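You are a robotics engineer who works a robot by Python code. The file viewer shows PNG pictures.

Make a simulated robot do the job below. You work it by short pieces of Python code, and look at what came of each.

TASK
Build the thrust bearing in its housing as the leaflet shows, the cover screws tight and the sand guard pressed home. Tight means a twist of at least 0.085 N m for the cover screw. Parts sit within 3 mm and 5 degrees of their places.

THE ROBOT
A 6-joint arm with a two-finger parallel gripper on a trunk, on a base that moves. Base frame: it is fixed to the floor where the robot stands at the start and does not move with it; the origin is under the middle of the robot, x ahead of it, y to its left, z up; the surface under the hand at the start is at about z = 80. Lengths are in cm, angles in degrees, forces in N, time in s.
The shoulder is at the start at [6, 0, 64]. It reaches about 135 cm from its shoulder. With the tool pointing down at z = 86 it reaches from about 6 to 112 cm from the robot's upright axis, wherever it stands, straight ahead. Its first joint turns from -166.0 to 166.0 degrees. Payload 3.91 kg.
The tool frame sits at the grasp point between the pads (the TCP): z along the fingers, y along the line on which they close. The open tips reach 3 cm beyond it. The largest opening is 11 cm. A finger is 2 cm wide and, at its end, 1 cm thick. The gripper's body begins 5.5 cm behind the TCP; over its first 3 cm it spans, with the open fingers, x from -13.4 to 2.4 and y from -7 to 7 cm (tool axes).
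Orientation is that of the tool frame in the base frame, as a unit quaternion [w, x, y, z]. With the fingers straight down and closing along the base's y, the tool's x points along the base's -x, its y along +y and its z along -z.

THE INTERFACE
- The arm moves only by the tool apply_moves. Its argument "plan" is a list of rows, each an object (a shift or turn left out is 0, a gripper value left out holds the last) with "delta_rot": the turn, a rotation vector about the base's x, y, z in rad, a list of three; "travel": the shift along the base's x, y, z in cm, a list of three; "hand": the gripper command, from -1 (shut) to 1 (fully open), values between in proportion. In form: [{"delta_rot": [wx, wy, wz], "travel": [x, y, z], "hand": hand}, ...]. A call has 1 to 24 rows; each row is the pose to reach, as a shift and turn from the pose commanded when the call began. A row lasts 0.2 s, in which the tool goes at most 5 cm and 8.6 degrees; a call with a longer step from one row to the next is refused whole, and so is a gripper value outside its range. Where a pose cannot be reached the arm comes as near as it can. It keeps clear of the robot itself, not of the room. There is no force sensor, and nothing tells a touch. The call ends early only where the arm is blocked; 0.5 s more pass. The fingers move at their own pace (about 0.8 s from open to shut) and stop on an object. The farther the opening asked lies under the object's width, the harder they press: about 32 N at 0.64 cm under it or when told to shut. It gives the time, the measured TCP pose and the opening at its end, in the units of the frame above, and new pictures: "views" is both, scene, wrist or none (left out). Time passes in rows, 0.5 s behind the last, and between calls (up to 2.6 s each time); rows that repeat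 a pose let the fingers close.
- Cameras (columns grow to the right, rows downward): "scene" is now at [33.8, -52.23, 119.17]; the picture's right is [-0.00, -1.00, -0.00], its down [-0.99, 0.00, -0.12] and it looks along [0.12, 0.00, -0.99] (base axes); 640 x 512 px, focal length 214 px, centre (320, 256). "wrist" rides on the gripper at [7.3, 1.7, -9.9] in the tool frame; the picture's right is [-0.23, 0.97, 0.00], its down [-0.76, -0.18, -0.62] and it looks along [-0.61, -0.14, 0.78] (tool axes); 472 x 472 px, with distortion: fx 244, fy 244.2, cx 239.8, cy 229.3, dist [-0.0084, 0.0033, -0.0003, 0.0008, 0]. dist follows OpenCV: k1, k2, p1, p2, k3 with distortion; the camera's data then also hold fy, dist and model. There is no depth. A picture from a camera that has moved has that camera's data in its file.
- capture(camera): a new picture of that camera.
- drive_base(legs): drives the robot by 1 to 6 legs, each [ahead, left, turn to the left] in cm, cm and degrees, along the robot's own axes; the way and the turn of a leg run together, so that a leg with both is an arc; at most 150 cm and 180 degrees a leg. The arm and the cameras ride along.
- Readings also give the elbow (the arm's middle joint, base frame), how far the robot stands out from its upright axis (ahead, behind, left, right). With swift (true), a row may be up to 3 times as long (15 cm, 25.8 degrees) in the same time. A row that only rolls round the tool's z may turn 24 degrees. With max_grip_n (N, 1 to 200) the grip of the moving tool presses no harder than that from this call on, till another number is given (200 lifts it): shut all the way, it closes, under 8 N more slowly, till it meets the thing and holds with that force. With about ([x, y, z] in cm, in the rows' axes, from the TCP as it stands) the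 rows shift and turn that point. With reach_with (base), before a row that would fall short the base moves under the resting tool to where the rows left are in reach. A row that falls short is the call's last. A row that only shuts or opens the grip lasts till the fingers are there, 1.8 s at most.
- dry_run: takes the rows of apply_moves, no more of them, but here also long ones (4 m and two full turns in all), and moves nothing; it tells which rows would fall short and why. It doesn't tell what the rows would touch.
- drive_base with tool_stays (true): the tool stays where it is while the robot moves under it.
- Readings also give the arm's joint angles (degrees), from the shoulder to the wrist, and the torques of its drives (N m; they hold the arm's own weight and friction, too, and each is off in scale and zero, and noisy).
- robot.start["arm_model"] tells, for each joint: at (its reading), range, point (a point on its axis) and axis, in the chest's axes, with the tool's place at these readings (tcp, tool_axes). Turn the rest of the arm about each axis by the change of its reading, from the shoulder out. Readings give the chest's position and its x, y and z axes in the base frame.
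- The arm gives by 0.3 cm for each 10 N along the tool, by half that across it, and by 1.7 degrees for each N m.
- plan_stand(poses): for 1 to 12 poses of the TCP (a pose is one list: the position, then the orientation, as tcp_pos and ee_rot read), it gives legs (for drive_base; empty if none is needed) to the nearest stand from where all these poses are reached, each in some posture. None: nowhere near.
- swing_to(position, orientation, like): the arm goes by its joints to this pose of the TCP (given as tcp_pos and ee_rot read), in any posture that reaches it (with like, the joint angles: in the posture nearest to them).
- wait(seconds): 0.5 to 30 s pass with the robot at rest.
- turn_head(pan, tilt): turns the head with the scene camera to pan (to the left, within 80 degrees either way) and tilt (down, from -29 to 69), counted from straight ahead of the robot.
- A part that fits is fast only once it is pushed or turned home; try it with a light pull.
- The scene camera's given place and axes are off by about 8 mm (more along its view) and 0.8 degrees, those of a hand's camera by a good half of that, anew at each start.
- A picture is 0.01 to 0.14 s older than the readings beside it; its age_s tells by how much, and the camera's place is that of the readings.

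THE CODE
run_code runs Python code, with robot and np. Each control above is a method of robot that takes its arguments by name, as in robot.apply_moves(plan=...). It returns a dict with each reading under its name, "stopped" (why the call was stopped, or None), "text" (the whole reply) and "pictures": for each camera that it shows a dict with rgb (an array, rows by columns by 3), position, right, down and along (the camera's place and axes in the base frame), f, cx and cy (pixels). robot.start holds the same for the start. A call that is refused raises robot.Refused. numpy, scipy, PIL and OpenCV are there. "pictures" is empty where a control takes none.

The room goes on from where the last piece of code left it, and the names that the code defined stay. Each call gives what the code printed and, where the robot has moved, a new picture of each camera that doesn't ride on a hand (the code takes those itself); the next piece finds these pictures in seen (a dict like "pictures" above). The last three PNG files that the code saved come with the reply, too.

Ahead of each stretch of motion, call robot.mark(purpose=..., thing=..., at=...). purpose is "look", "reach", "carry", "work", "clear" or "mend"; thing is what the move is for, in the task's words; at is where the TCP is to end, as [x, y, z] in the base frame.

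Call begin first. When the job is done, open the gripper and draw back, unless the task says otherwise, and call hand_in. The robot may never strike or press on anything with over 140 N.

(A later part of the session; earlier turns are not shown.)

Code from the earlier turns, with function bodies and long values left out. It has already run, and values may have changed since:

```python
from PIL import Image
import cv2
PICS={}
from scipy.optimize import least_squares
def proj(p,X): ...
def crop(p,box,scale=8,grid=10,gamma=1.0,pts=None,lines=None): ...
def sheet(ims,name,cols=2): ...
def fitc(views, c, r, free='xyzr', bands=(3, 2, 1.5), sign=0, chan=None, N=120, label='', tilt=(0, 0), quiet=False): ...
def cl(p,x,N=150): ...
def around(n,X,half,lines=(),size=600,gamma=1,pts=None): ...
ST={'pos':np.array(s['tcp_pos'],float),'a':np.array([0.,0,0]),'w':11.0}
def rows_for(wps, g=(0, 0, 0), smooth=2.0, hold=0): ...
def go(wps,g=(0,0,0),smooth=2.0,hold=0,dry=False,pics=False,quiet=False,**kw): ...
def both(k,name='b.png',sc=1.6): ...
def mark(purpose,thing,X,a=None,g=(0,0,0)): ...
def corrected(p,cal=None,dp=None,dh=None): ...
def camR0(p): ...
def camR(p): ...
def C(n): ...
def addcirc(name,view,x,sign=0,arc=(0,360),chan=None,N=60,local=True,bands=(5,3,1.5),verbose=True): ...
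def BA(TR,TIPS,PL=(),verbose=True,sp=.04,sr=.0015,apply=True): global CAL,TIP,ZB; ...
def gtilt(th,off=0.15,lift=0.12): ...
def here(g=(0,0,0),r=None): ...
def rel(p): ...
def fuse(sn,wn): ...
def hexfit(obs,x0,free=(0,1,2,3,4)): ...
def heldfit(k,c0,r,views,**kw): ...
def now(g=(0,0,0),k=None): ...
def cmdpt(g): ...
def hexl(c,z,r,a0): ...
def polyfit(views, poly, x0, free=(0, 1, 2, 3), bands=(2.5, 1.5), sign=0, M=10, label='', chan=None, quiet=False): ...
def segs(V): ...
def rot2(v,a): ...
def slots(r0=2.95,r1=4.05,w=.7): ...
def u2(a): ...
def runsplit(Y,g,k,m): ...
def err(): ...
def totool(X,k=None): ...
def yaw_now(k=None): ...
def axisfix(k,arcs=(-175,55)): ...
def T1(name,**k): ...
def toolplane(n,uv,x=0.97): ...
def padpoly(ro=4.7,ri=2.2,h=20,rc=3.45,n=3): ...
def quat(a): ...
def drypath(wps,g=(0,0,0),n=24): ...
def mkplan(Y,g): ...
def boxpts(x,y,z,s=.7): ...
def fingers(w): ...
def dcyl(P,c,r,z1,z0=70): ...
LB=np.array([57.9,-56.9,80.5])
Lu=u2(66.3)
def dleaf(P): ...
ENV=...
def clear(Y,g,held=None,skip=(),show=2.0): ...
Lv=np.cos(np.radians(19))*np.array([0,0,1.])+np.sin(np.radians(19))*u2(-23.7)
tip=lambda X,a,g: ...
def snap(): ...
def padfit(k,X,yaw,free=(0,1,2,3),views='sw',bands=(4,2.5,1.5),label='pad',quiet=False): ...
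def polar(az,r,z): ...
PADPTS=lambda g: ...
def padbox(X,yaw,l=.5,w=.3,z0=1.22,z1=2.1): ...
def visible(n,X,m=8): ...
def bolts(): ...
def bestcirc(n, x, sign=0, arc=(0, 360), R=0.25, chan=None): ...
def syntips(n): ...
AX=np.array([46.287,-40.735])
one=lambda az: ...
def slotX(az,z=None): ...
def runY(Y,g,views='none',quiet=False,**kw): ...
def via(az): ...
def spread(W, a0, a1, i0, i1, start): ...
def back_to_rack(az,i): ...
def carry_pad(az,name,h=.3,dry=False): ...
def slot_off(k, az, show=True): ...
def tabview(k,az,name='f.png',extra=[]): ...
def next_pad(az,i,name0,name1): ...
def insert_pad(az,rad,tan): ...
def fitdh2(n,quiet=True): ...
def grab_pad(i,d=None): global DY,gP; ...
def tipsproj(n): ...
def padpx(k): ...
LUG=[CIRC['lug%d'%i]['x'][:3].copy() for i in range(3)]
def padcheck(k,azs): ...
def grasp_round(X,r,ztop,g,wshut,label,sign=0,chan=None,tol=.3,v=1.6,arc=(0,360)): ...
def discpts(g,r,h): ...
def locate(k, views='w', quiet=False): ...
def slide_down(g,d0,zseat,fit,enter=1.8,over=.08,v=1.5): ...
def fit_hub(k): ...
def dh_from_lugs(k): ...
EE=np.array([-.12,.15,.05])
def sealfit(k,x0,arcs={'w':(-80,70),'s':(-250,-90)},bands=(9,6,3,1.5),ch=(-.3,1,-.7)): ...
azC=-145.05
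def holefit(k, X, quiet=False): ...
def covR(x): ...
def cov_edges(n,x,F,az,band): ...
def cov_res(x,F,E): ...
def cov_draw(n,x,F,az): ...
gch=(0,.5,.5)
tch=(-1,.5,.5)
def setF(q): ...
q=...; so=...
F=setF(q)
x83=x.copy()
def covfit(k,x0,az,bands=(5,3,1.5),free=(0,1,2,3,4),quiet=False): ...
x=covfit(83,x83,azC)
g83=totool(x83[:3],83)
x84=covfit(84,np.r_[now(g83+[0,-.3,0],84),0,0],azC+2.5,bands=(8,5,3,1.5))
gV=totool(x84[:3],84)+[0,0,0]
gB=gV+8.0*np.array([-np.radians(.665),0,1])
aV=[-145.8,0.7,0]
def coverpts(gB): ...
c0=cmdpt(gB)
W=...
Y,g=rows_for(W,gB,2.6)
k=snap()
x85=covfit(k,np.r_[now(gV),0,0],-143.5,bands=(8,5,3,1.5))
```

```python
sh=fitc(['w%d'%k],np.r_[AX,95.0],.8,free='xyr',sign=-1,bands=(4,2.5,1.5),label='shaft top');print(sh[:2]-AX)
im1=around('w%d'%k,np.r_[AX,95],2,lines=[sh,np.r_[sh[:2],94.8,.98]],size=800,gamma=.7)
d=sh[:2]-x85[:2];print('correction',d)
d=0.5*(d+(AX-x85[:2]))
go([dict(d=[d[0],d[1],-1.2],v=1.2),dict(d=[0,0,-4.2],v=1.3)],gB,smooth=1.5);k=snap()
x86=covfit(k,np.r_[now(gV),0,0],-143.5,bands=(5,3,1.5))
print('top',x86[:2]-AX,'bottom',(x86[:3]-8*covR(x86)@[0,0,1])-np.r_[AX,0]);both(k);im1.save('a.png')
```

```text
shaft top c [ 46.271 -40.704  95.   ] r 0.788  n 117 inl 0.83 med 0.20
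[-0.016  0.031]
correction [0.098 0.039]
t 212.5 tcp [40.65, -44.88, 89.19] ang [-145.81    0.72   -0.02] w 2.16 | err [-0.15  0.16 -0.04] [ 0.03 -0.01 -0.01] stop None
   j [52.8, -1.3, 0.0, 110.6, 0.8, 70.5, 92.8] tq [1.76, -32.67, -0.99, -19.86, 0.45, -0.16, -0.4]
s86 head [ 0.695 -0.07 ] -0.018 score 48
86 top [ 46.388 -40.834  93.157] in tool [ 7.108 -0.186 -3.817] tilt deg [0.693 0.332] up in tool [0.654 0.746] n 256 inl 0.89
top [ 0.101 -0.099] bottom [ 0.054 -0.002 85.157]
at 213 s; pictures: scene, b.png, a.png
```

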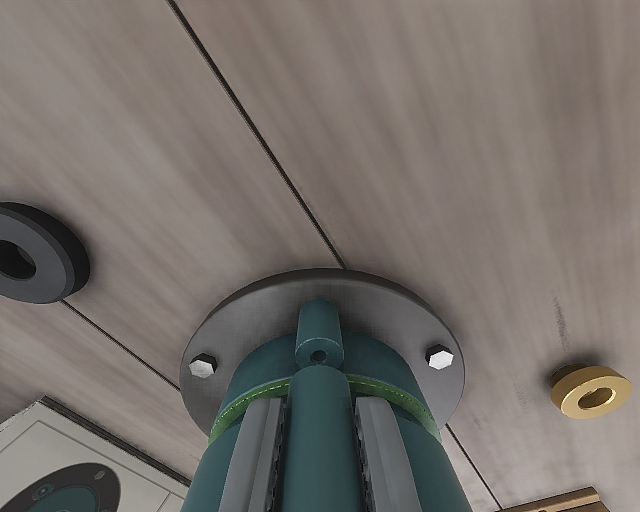

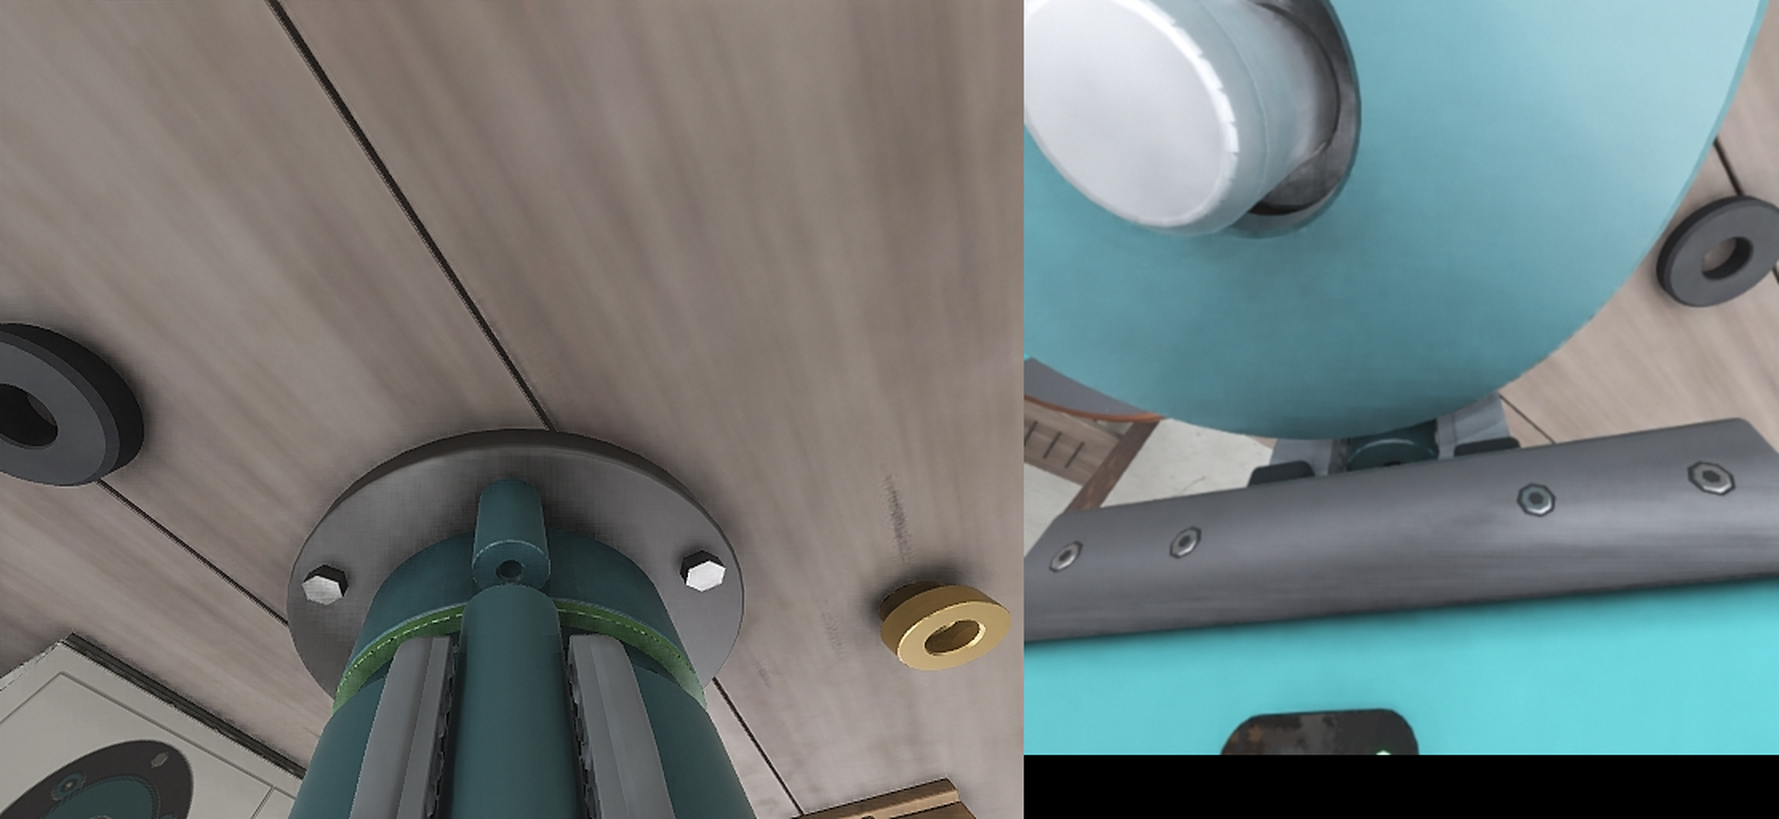

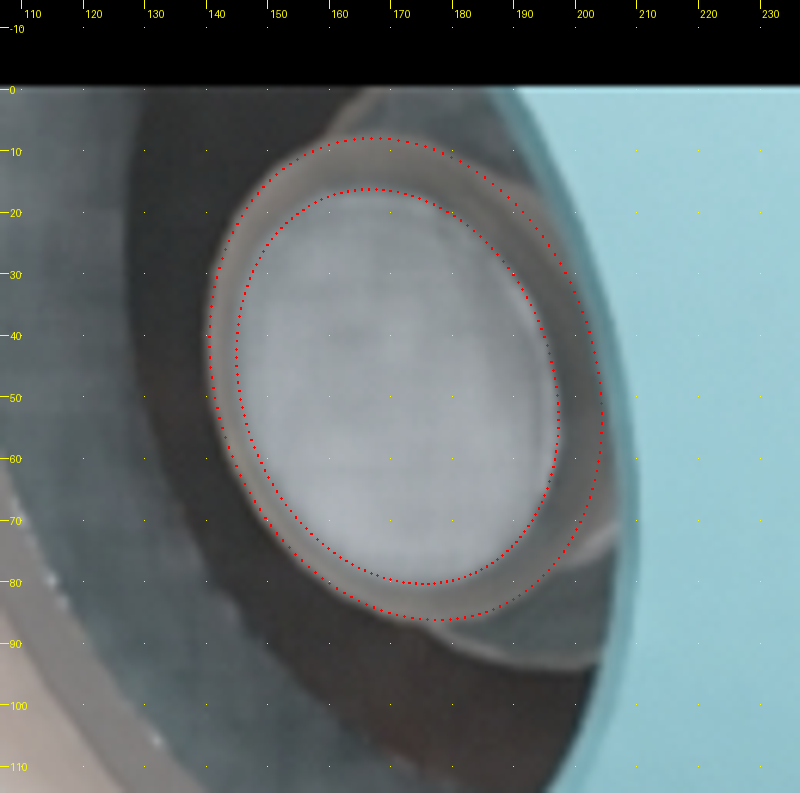

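```python
gV=totool(x85[:3],85);gB=totool(x85[:3]-8*covR(x85)@[0,0,1],85)
print('bottom',now(gB)-np.r_[AX,0])
sh=fitc(['w%d'%k],np.r_[AX,95.0],.79,free='xyz',bands=(6,4,2.5,1.5),label='shaft top');print(sh[:2]-AX)
n='s%d'%k
hl=fitc([n],LUG[1],.3,free='xy',sign=1,bands=(3,2,1.5),label='housing hole');print(hl[:2]-LUG[1][:2])
hl2=fitc([(n,-250,-40)],LUG[1],1.03,free='xyr',bands=(3,2,1.5),label='housing lug');print(hl2[:2]-LUG[1][:2])
Lb=now(gB)+7.2*u2(-143.5)
cl1=fitc([(n,-230,-55)],Lb,1.1,free='xy',bands=(3,2,1.5),label='cover lug bottom');print(cl1[:2]-LUG[1][:2], 'rad/tan vs housing lug',(cl1[:3]-hl2[:3])@u2(-143.5),(cl1[:3]-hl2[:3])@u2(-53.5))
Lw=[np.r_[now(gB),6.13],np.r_[AX,84.2,6.16],np.r_[AX,83.9,6.16]]
sheet([crop(C(n),(270,285,370,420),7,10,gamma=.6,lines=[cl(C(n),a) for a in(hl,hl2,cl1)]),crop(C(n),(170,330,470,512),4,20,gamma=.6,lines=[cl(C(n),a) for a in Lw])],'a.png')
Image.open('a.png').crop((0,0,1990,945)).save('a.png') if False else None
im=Image.new('RGB',(1900,945));im.paste(crop(C(n),(270,285,370,420),7,10,gamma=.6,lines=[cl(C(n),a) for a in(hl,hl2,cl1)]),(0,0));im.paste(crop(C(n),(170,330,470,512),4,20,gamma=.6,lines=[cl(C(n),a) for a in Lw]),(700,0));im.save('a.png')
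```

```text
bottom [ 0.081 -0.028 85.168]
shaft top c [ 46.389 -40.778  95.221] r 0.790  n 71 inl 0.66 med 0.29
[ 0.102 -0.043]
housing hole c [ 40.475 -44.996  83.909] r 0.300  n 120 inl 0.88 med 0.25
[-0.044  0.015]
housing lug c [ 40.51  -44.962  83.909] r 1.048  n 70 inl 0.74 med 0.23
[-0.008  0.049]
cover lug bottom c [ 40.631 -44.942  85.168] r 1.100  n 58 inl 0.74 med 0.20
[0.113 0.068] rad/tan vs housing lug -0.109123587729439 0.056050511925093194
at 213 s; pictures: a.png
```

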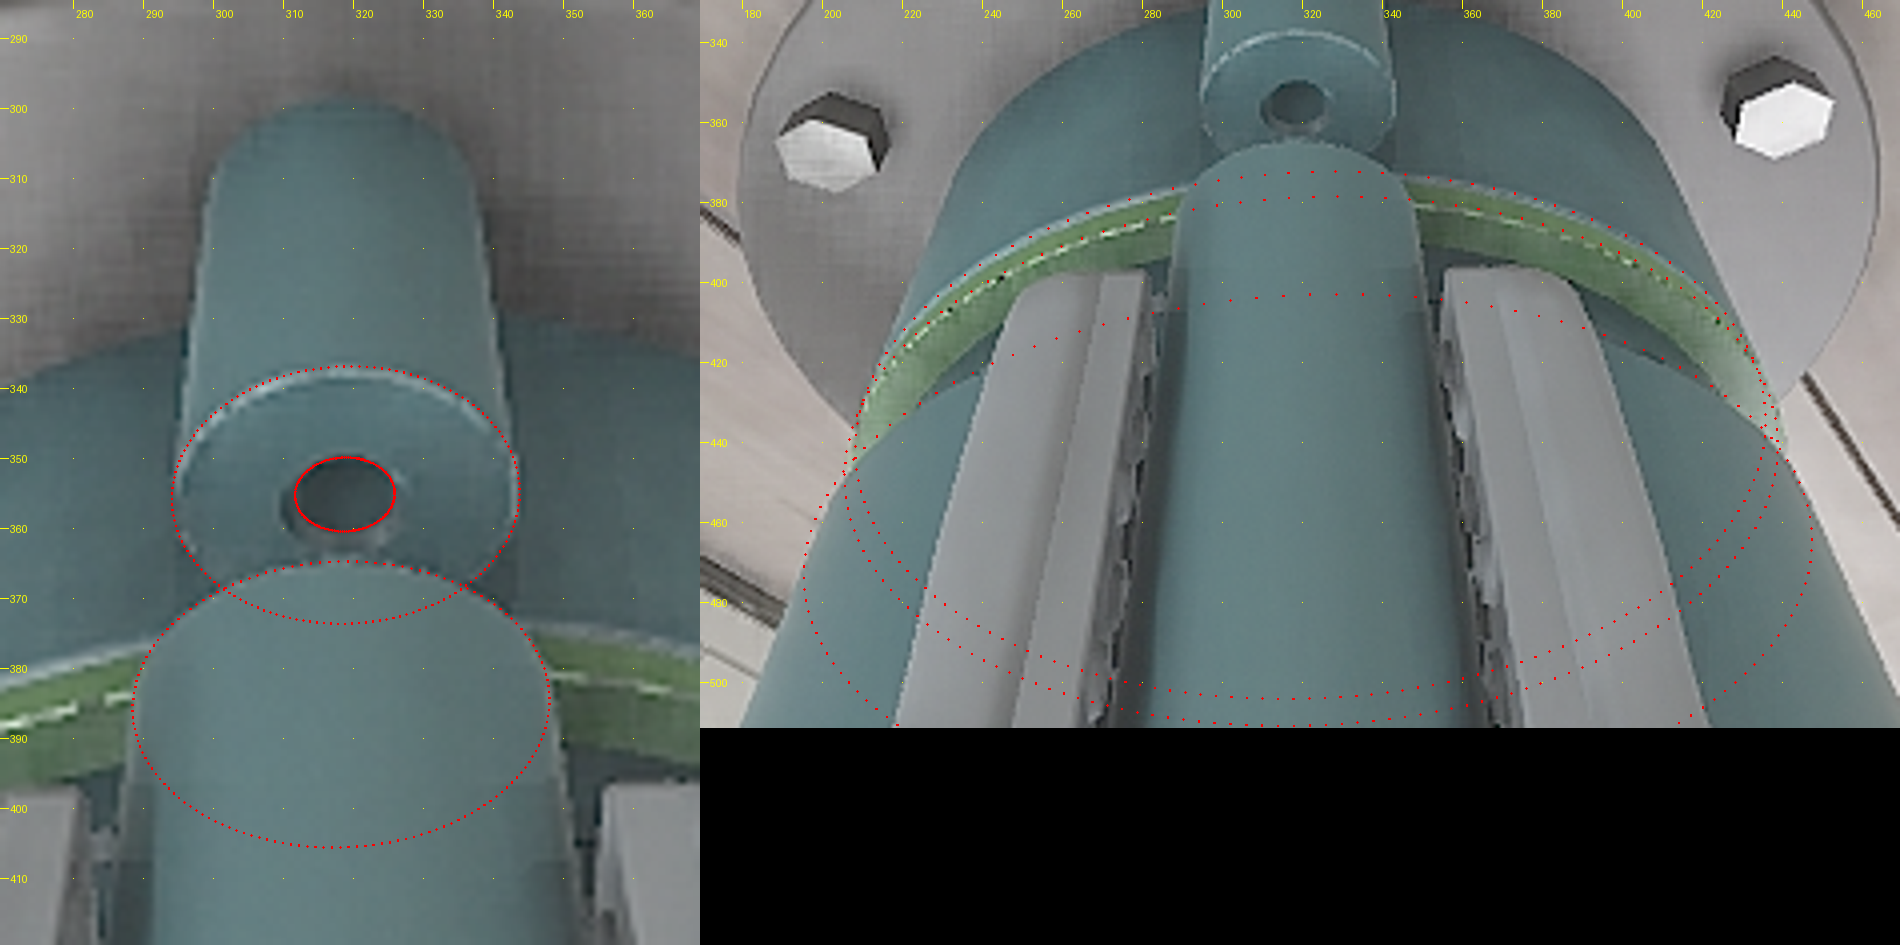

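```python
go([dict(d=[-.06,.01,-.3],v=.4),dict(d=[0,0,-.8],v=.25)],gB,smooth=.8);k=snap()
print('bottom',now(gB)-np.r_[AX,0],yaw_now())
def lugcheck(k,zb=84.2):
    n='s%d'%k
    hl2=fitc([(n,-225,-62)],LUG[1],1.048,free='xy',bands=(3,2,1.5),label='housing lug')
    cl1=fitc([(n,-230,-55)],np.r_[(now(gB,k)+7.2*u2(-143.5))[:2],zb],1.1,free='xy',bands=(3,2,1.5),label='cover lug bottom');print('rad/tan vs housing lug',(cl1[:3]-hl2[:3])@u2(-143.5),(cl1[:3]-hl2[:3])@u2(-53.5))
    im=Image.new('RGB',(1900,945));im.paste(crop(C(n),(270,285,370,420),7,10,gamma=.6),(0,0));im.paste(crop(C(n),(170,330,470,512),4,20,gamma=.6),(700,0));im.save('a.png')
lugcheck(k);both(k)
```

```text
t 213.9 tcp [40.54, -44.88, 88.3] ang [-145.92    0.98   -0.06] w 2.16 | err [-0.2   0.15  0.17] [ 0.21 -0.2  -0.12] stop None
   j [52.9, -1.2, 0.0, 111.4, 1.0, 69.5, 92.7] tq [2.94, -32.26, 0.01, -18.69, -0.14, 0.11, -0.3]
s87 head [ 0.697 -0.059] -0.016 score 43
bottom [-0.023  0.038 84.263] [-145.937    0.945    0.021]
housing lug c [ 40.548 -44.922  83.909] r 1.048  n 54 inl 0.78 med 0.23
cover lug bottom c [ 40.556 -44.845  84.2  ] r 1.100  n 58 inl 0.90 med 0.15
rad/tan vs housing lug -0.052216950201729354 -0.05672923471065902
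at 214 s; pictures: scene, a.png, b.png
```

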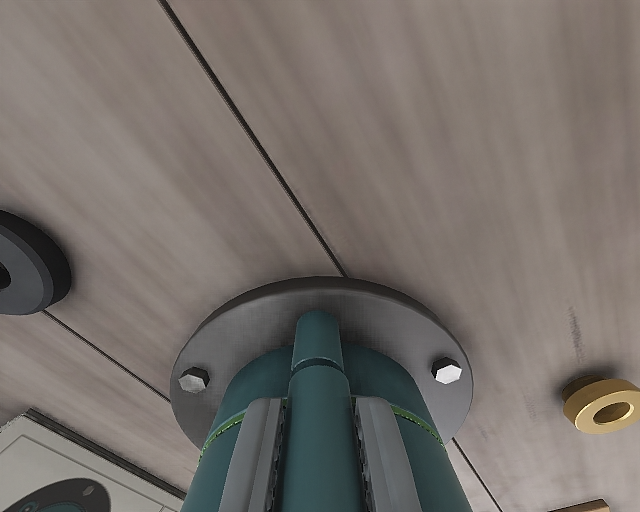

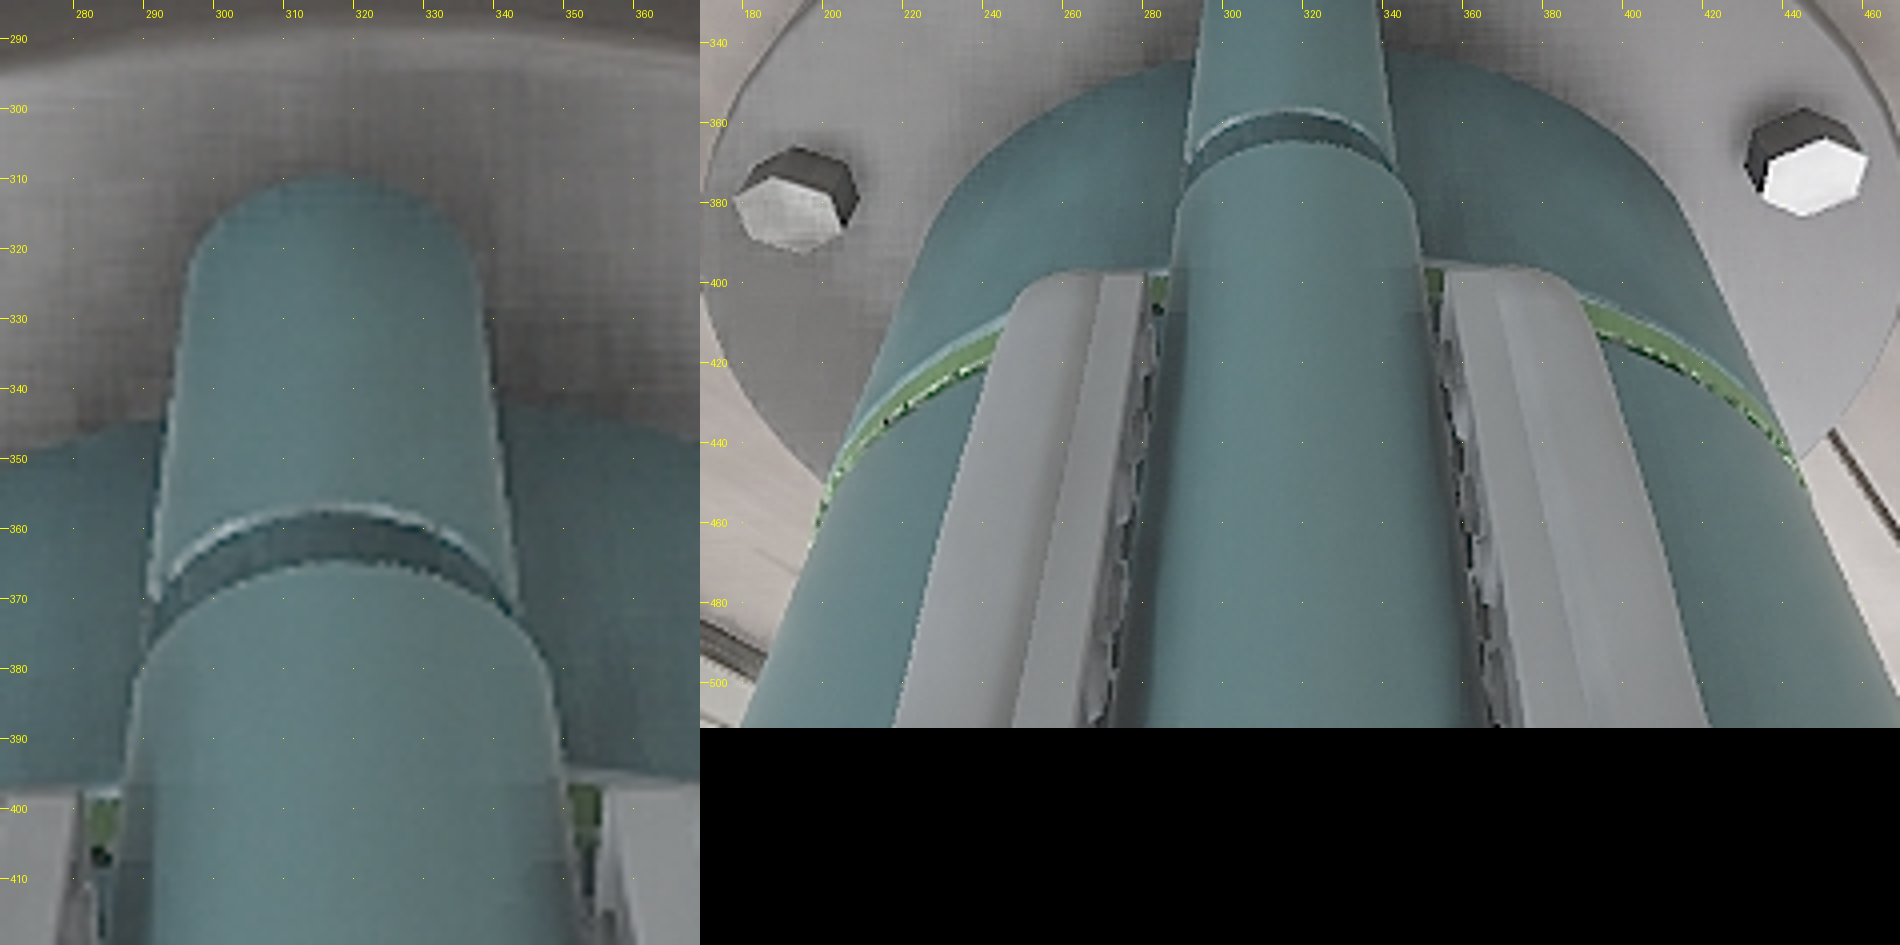

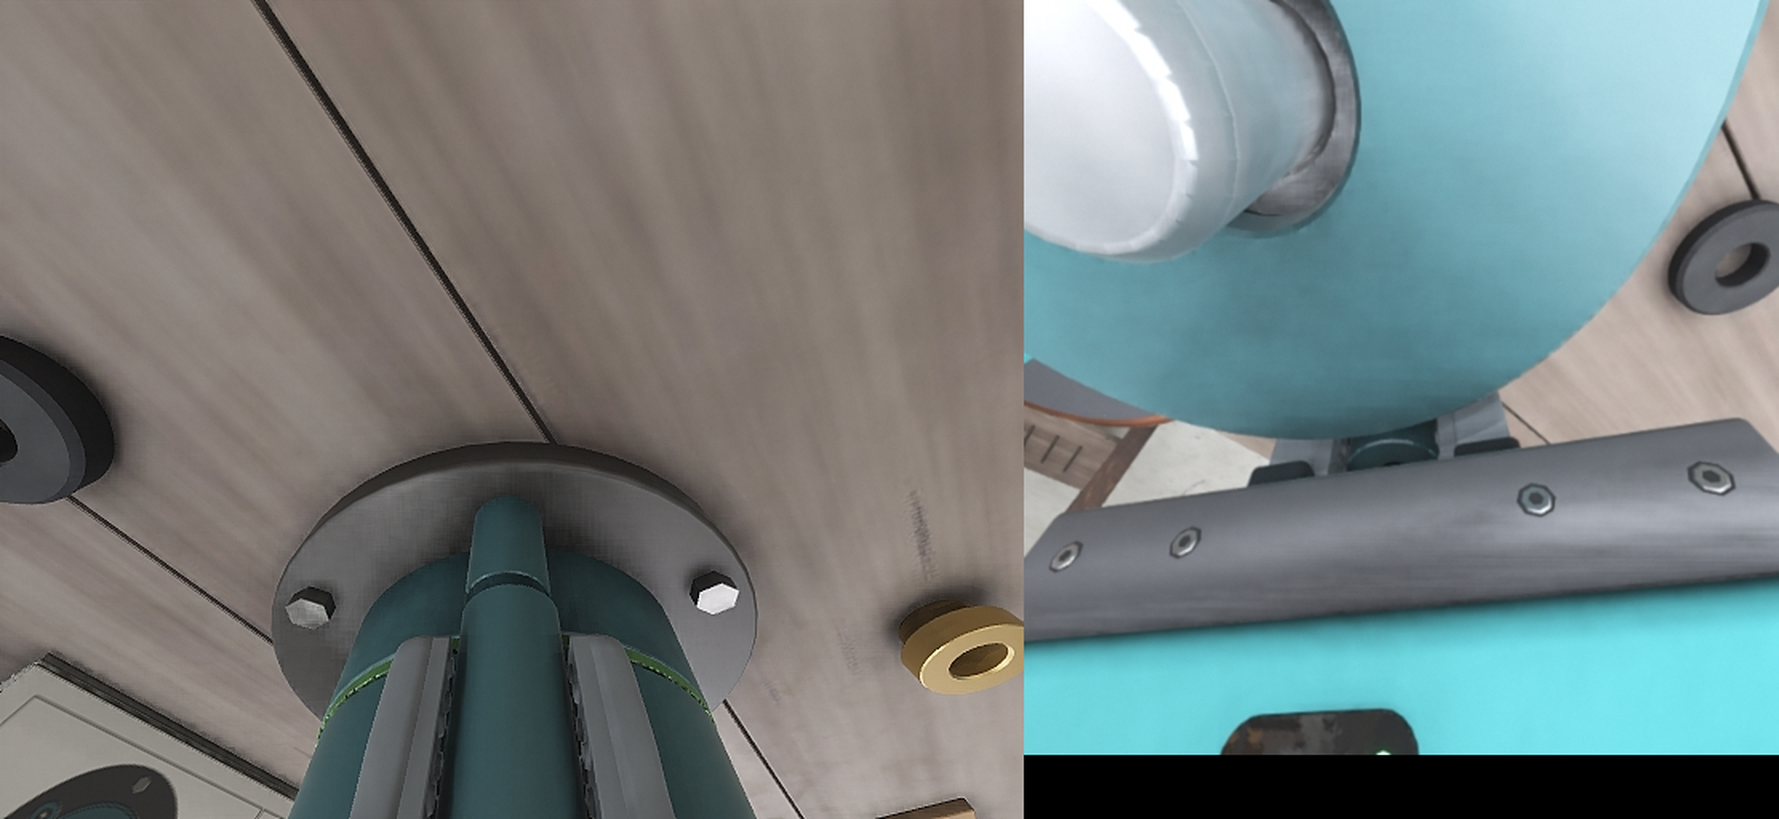

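```python
SC=np.array([[66.18,-9.79,90.4],[64.62,-13.40,90.4],[62.95,-17.11,90.4]])
good=[]
for n in PICS:
    try:
        p=C(n);h,w=p['rgb'].shape[:2];X=SC[1]-[0,0,4];uv=proj(p,X)[0];d=(X-p['position'])@p['along']
        if d>3 and 0<uv[0]<w and 0<uv[1]<(h if n[0]=='s' else 290): good.append((round(d),n))
    except Exception as e: pass
print(sorted(good))
sel=[n for d,n in sorted(good)][:12:2]
sheet([around(n,SC[1]-[0,0,4],8,size=620,pts=SC) for n in sel],'a.png',3);print(sel)
```

```text
[(24, 's14'), (25, 's8'), (35, 's0'), (41, 's12'), (41, 's13'), (44, 's11'), (55, 's1'), (55, 'w0')]
['s14', 's0', 's13', 's1']
at 214 s; pictures: a.png
```

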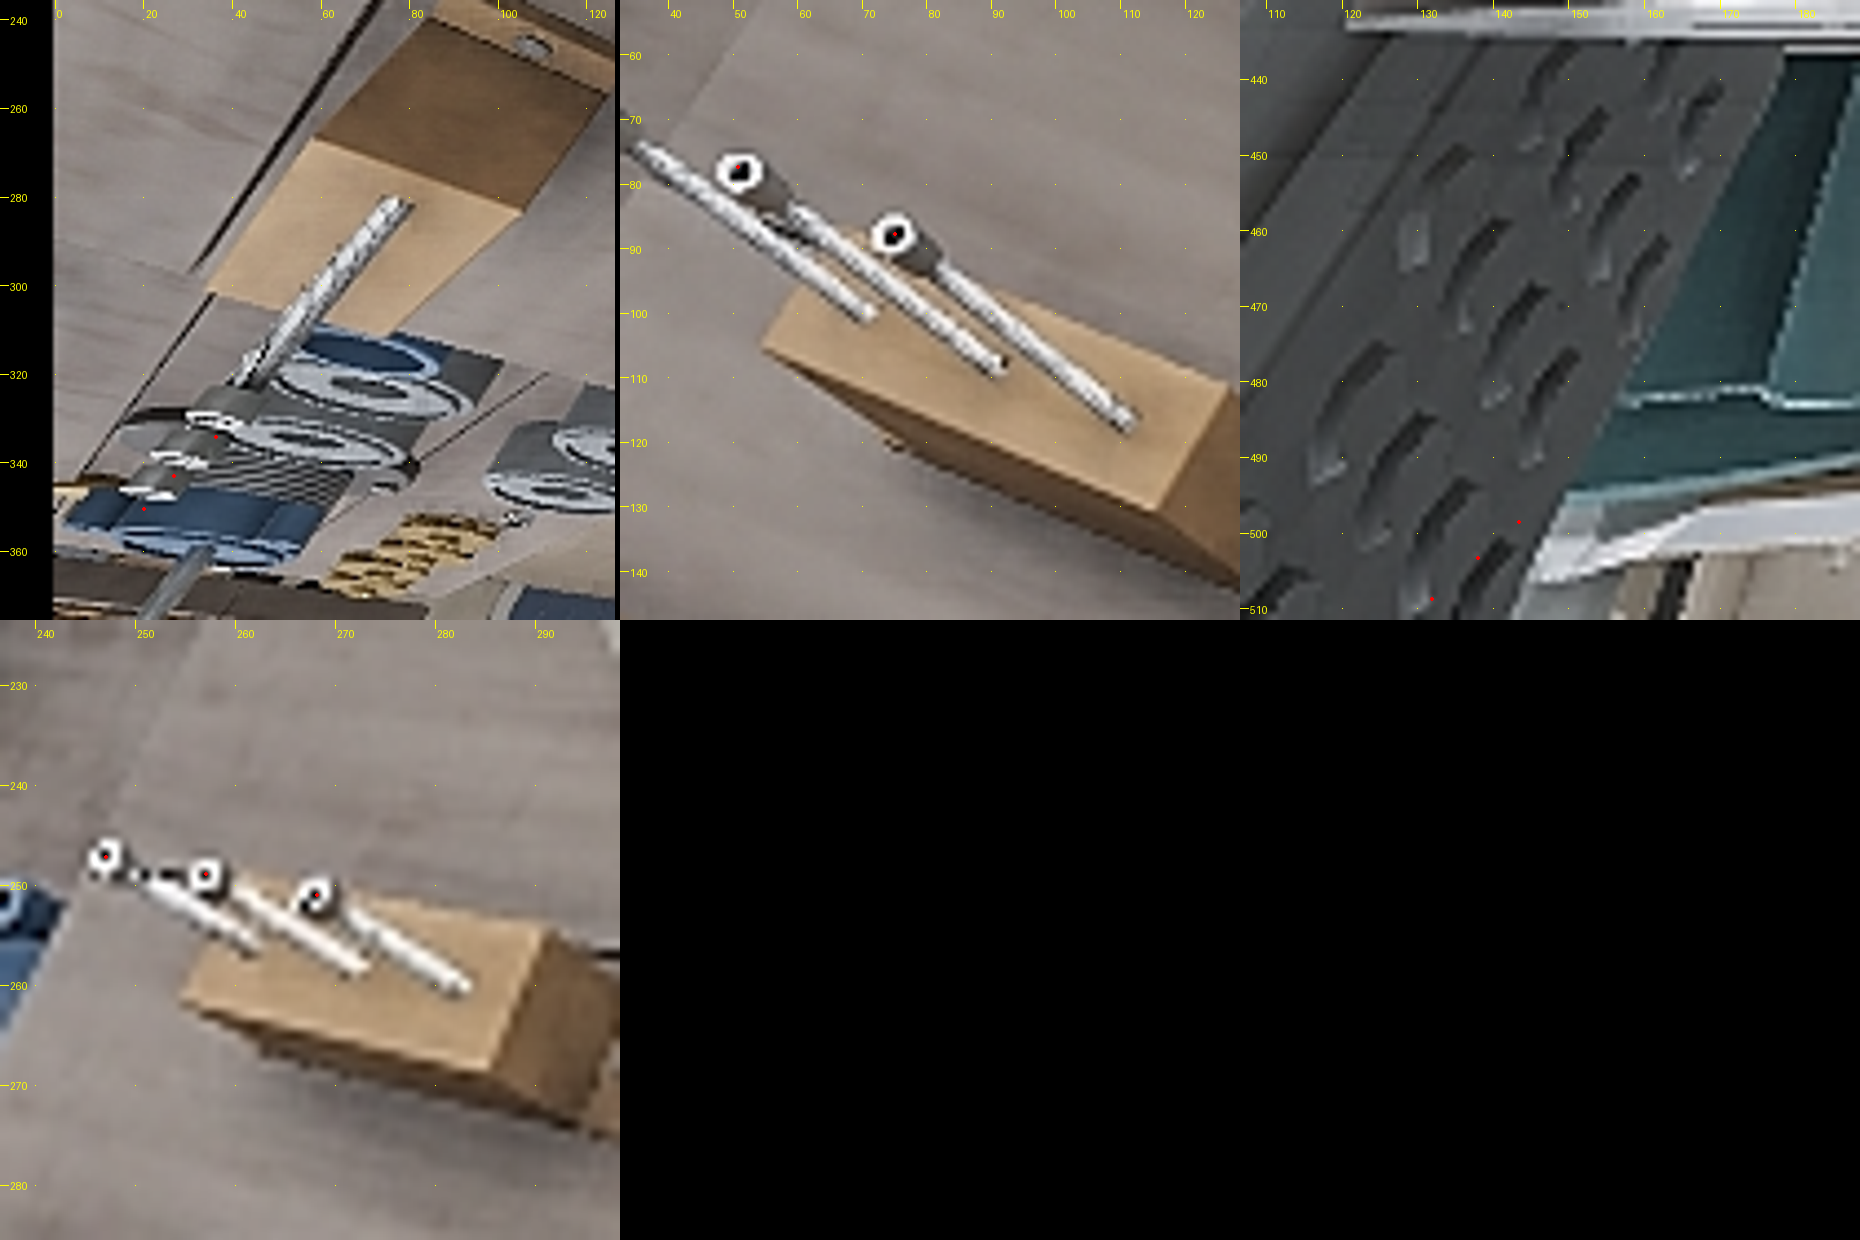

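```python
def leafimg(n,res=.035):
    p=C(n);a=np.arange(-1,45,res);b=np.arange(36,-1,-res);A,B=np.meshgrid(a,b);P=LB+A.ravel()[:,None]*Lu+B.ravel()[:,None]*Lv
    uv=proj(p,P).astype(np.float32);uv[((P-p['position'])@p['along'])<2]=-10
    return Image.fromarray(cv2.remap(p['rgb'],uv[:,0].reshape(A.shape),uv[:,1].reshape(A.shape),cv2.INTER_CUBIC)[:,::-1])
sc=[]
for n in PICS:
    if n[0]!='s' and n[0]!='w': continue
    try: p=C(n)
    except Exception: continue
    P=LB+np.array([[a,b] for a in np.linspace(2,42,8) for b in np.linspace(2,33,8)])@np.array([Lu,Lv]);uv=proj(p,P);d=(P-p['position'])@p['along'];h,w=p['rgb'].shape[:2]
    v=(d>2)&(uv[:,0]>0)&(uv[:,0]<w)&(uv[:,1]>0)&(uv[:,1]<(h if n[0]=='s' else 280));sc.append((round(v.mean(),2),n))
print(sorted(sc)[-8:])
leafimg(sorted(sc)[-1][1]).save('a.png')
```

```text
[(np.float64(0.16), 's75'), (np.float64(0.16), 'w60'), (np.float64(0.17), 's65'), (np.float64(0.17), 'w59'), (np.float64(0.19), 'w53'), (np.float64(0.2), 's11'), (np.float64(0.44), 's0'), (np.float64(0.97), 's1')]
at 214 s; pictures: a.png
```

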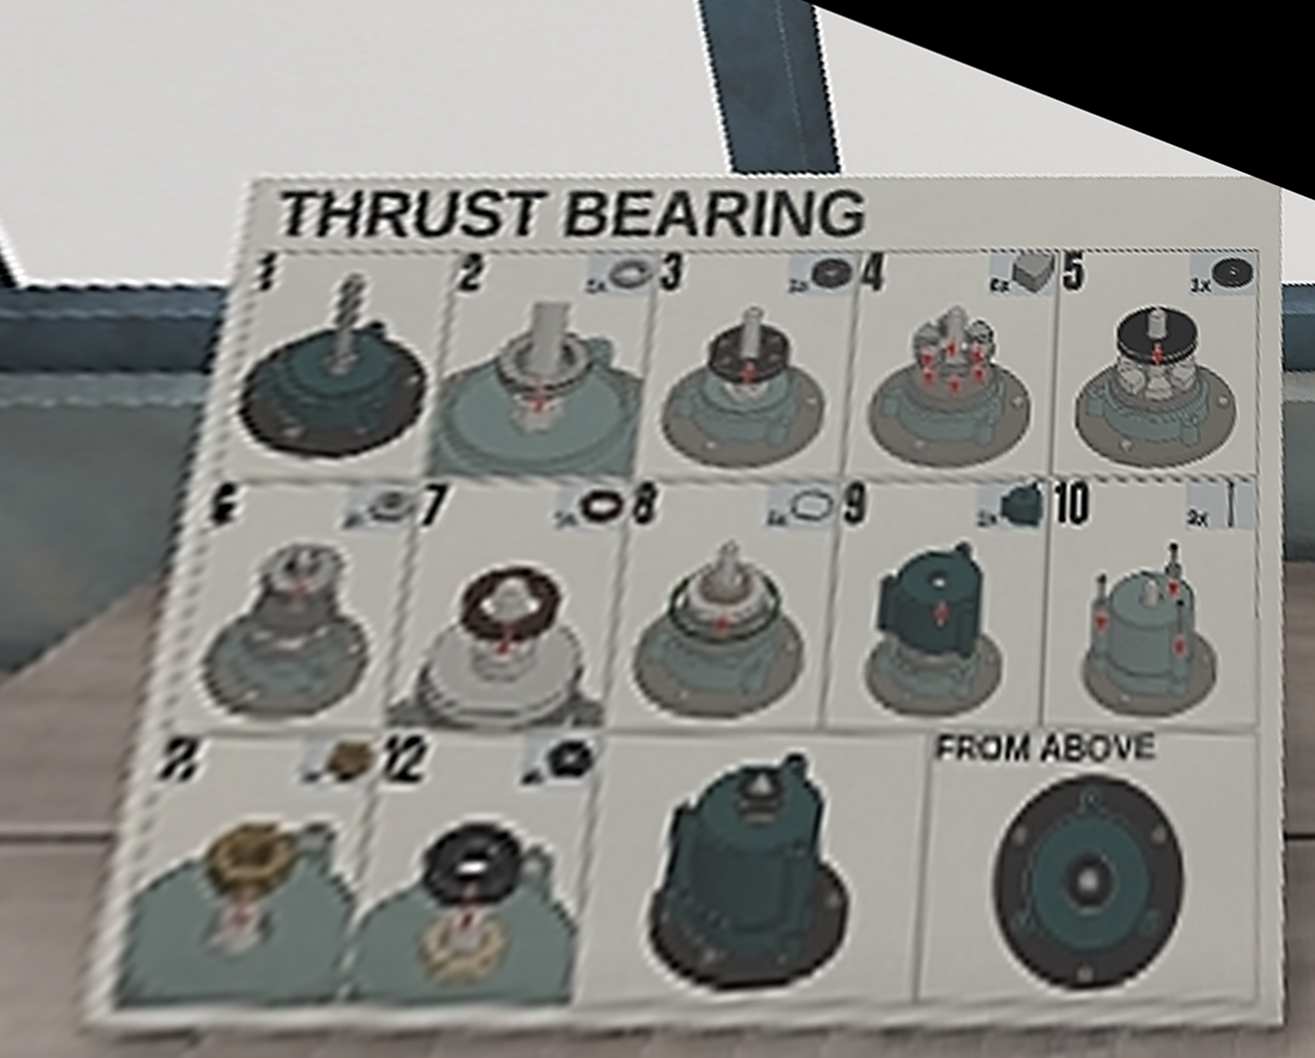

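```python
ENV['cover']=lambda P:np.min([dcyl(P,AX,6.15,92.25)]+[dcyl(P,l[:2],1.1,92.25) for l in LUG],0)
ENV.pop('housing',None);ENV.pop('stack',None)
ENV['screws']=lambda P:np.min([dcyl(P,c[:2],.55,90.45) for c in SC],0)
T0=ST['pos'].copy();aK=[-24,0]
Wa=[dict(w=3.2,n=2),dict(d=np.array([0,0,3])+.3*u2(-143.5),v=2.5),dict(d=np.array([0,0,5.5])+.2*u2(-143.5),a=[-145,0],v=3.5)]
Wb=[dict(p=[43,-40,100.5],a=[-125,0]),dict(p=SC[2]+[-3,-4,8],a=[-42,0],w=2.4,va=8.2),dict(p=SC[2]+[0,0,5.6],a=aK,va=8.2),dict(p=SC[2]+[0,0,4.3]-EE,v=1.5)]
Ya,g=rows_for(Wa[:1],(0,0,0),.01)
Y,g=rows_for(Wa+Wb,(0,0,0),1.6);clear(Y,g,show=3);print(drypath(Wa+Wb));print(Y.round(1)[:9])
```

```text
23 rows; near: {('palm', 'shaft'): (2.62, 1), ('palm', 'cover'): (1.37, 23), ('head', 'cover'): (2.98, 23), ('wcam', 'shaft'): (1.56, 1), ('fing', 'shaft'): (1.69, 7), ('fing', 'cover'): (-0.99, 23), ('fing', 'screws'): (1.33, 22)}
every row is in reach
[[  40.7  -45.    88.1 -145.8    0.7    0.     0.5]
 [  40.7  -45.    88.1 -145.8    0.7    0.     1.9]
 [  40.7  -45.1   88.8 -145.8    0.7    0.     3. ]
 [  40.5  -45.2   91.  -145.7    0.6    0.     3.2]
 [  40.4  -45.3   94.1 -145.4    0.3    0.     3.2]
 [  40.7  -44.6   96.8 -142.5    0.     0.     3.2]
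 [  41.6  -42.9   98.4 -135.9    0.     0.     3.2]
 [  42.5  -40.9   99.8 -128.5    0.     0.     3.2]
 [  43.9  -39.1  100.4 -120.9    0.     0.     3.2]]
at 214 s; pictures: scene
```

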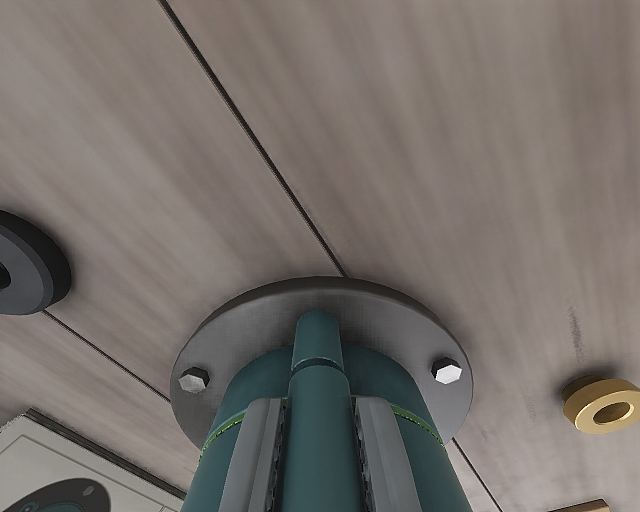

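```python
w_=ST['w'];ST['w']=3.2
Yb,g=rows_for(Wa[1:]+Wb,(0,0,0),1.6);ST['w']=w_
Y0=np.r_[ST['pos'],ST['a'],3.2][None]
clear(Yb,g,show=3);print(Yb.round(1)[:6])
mark('clear','cover',ST['pos']+[0,0,9]);runY(np.vstack([Y0,Y0]),g)
k=snap();lugcheck(k,84.2)
mark('reach','cover screw',SC[2]+[0,0,2.2],aK);runY(Yb,g);k=snap();both(k)
```

```text
21 rows; near: {('palm', 'cover'): (2.13, 21), ('wcam', 'shaft'): (2.32, 21), ('fing', 'shaft'): (1.71, 5), ('fing', 'cover'): (-0.06, 21), ('fing', 'screws'): (1.33, 20)}
[[  40.7  -45.1   88.9 -145.8    0.7    0.     3.2]
 [  40.5  -45.2   91.2 -145.7    0.6    0.     3.2]
 [  40.4  -45.3   94.3 -145.3    0.3    0.     3.2]
 [  40.7  -44.6   96.9 -142.2    0.     0.     3.2]
 [  41.6  -42.8   98.5 -135.5    0.     0.     3.2]
 [  42.6  -40.8   99.8 -128.1    0.     0.     3.2]]
t 214.7 tcp [40.58, -44.86, 88.33] ang [-145.81    0.61   -0.05] w 3.17 | err [-0.16  0.17  0.2 ] [-0.01  0.1  -0.01] stop None
   j [52.7, -1.1, 0.0, 111.4, 0.7, 69.6, 92.9] tq [1.56, -27.76, -0.39, -15.68, 0.03, 0.11, -0.28]
s88 head [ 0.671 -0.079] -0.017 score 57
housing lug c [ 40.603 -44.944  83.909] r 1.048  n 54 inl 0.83 med 0.20
cover lug bottom c [ 40.541 -44.946  84.2  ] r 1.100  n 58 inl 0.95 med 0.16
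rad/tan vs housing lug 0.05117817913853033 -0.03480725537658331
t 220.2 tcp [62.96, -17.15, 94.52] ang [-24.13   0.15  -0.38] w 2.46 | err [-0.11  0.11 -0.13] [-0.29  0.3  -0.13] stop None
   j [16.7, 0.3, 0.0, 103.2, -0.2, 76.5, 7.5] tq [1.64, -30.87, -0.63, -16.13, 0.13, -0.22, -0.23]
s89 head [-0.173  0.181] -0.025 score 55
at 220 s; pictures: scene, a.png, b.png
```

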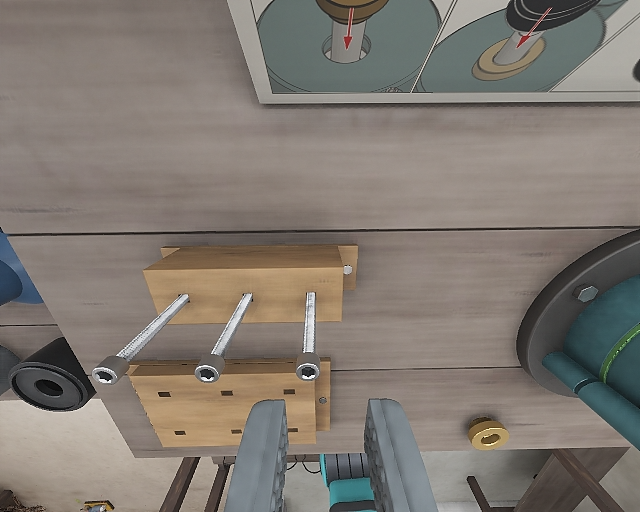

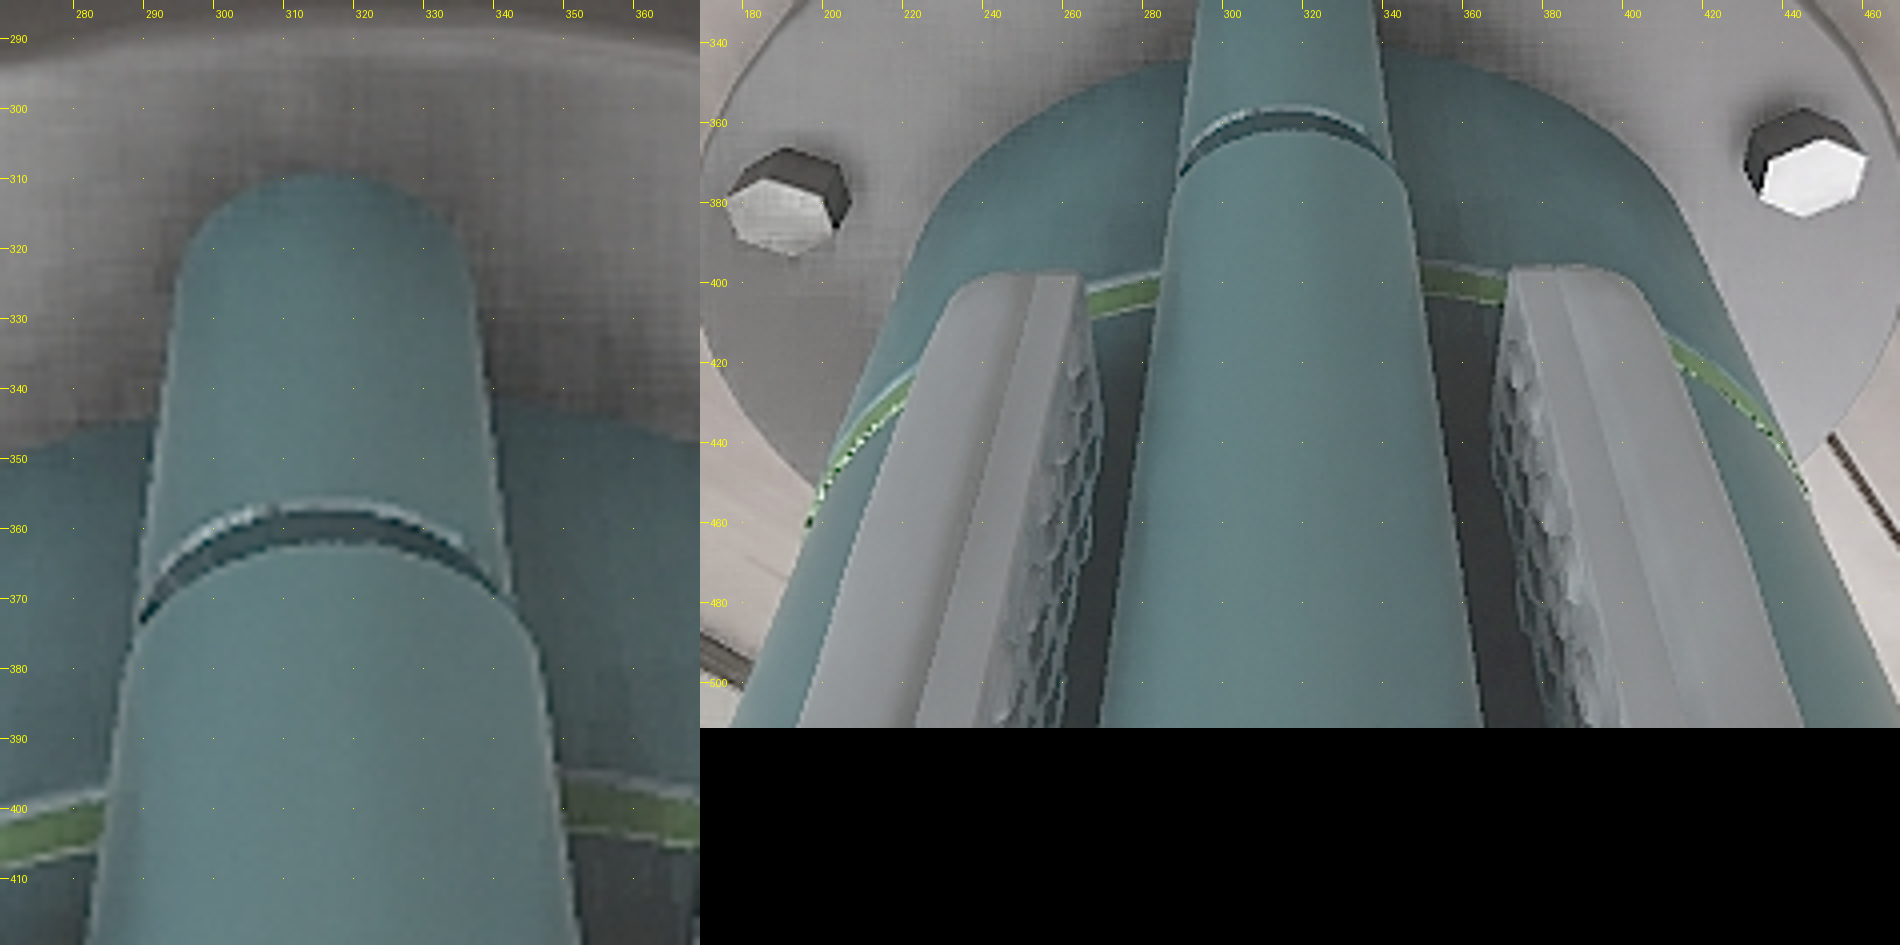

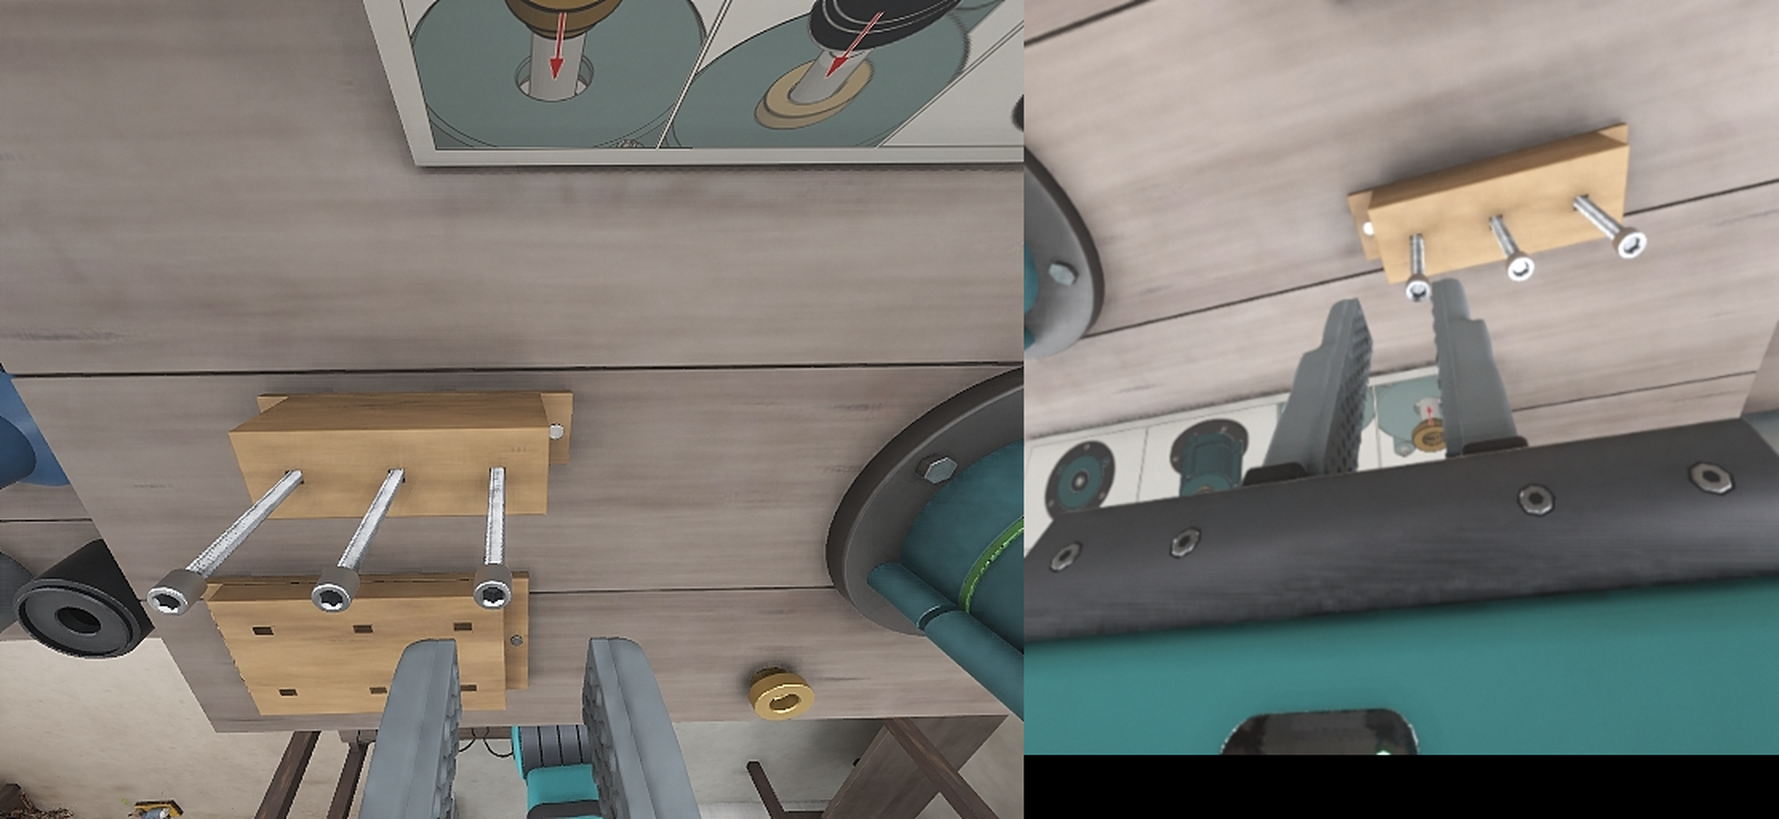

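```python
im=Image.new('RGB',(1900,1400));im.paste(crop(C('s89'),(85,280,335,395),7.6,10),(0,0));im.paste(crop(C('w89'),(225,115,400,195),6.5,10),(0,880));im.paste(crop(C('s89'),(290,345,330,385),13,10),(1200,880));im.save('a.png')
```

```text
at 220 s; pictures: a.png
```

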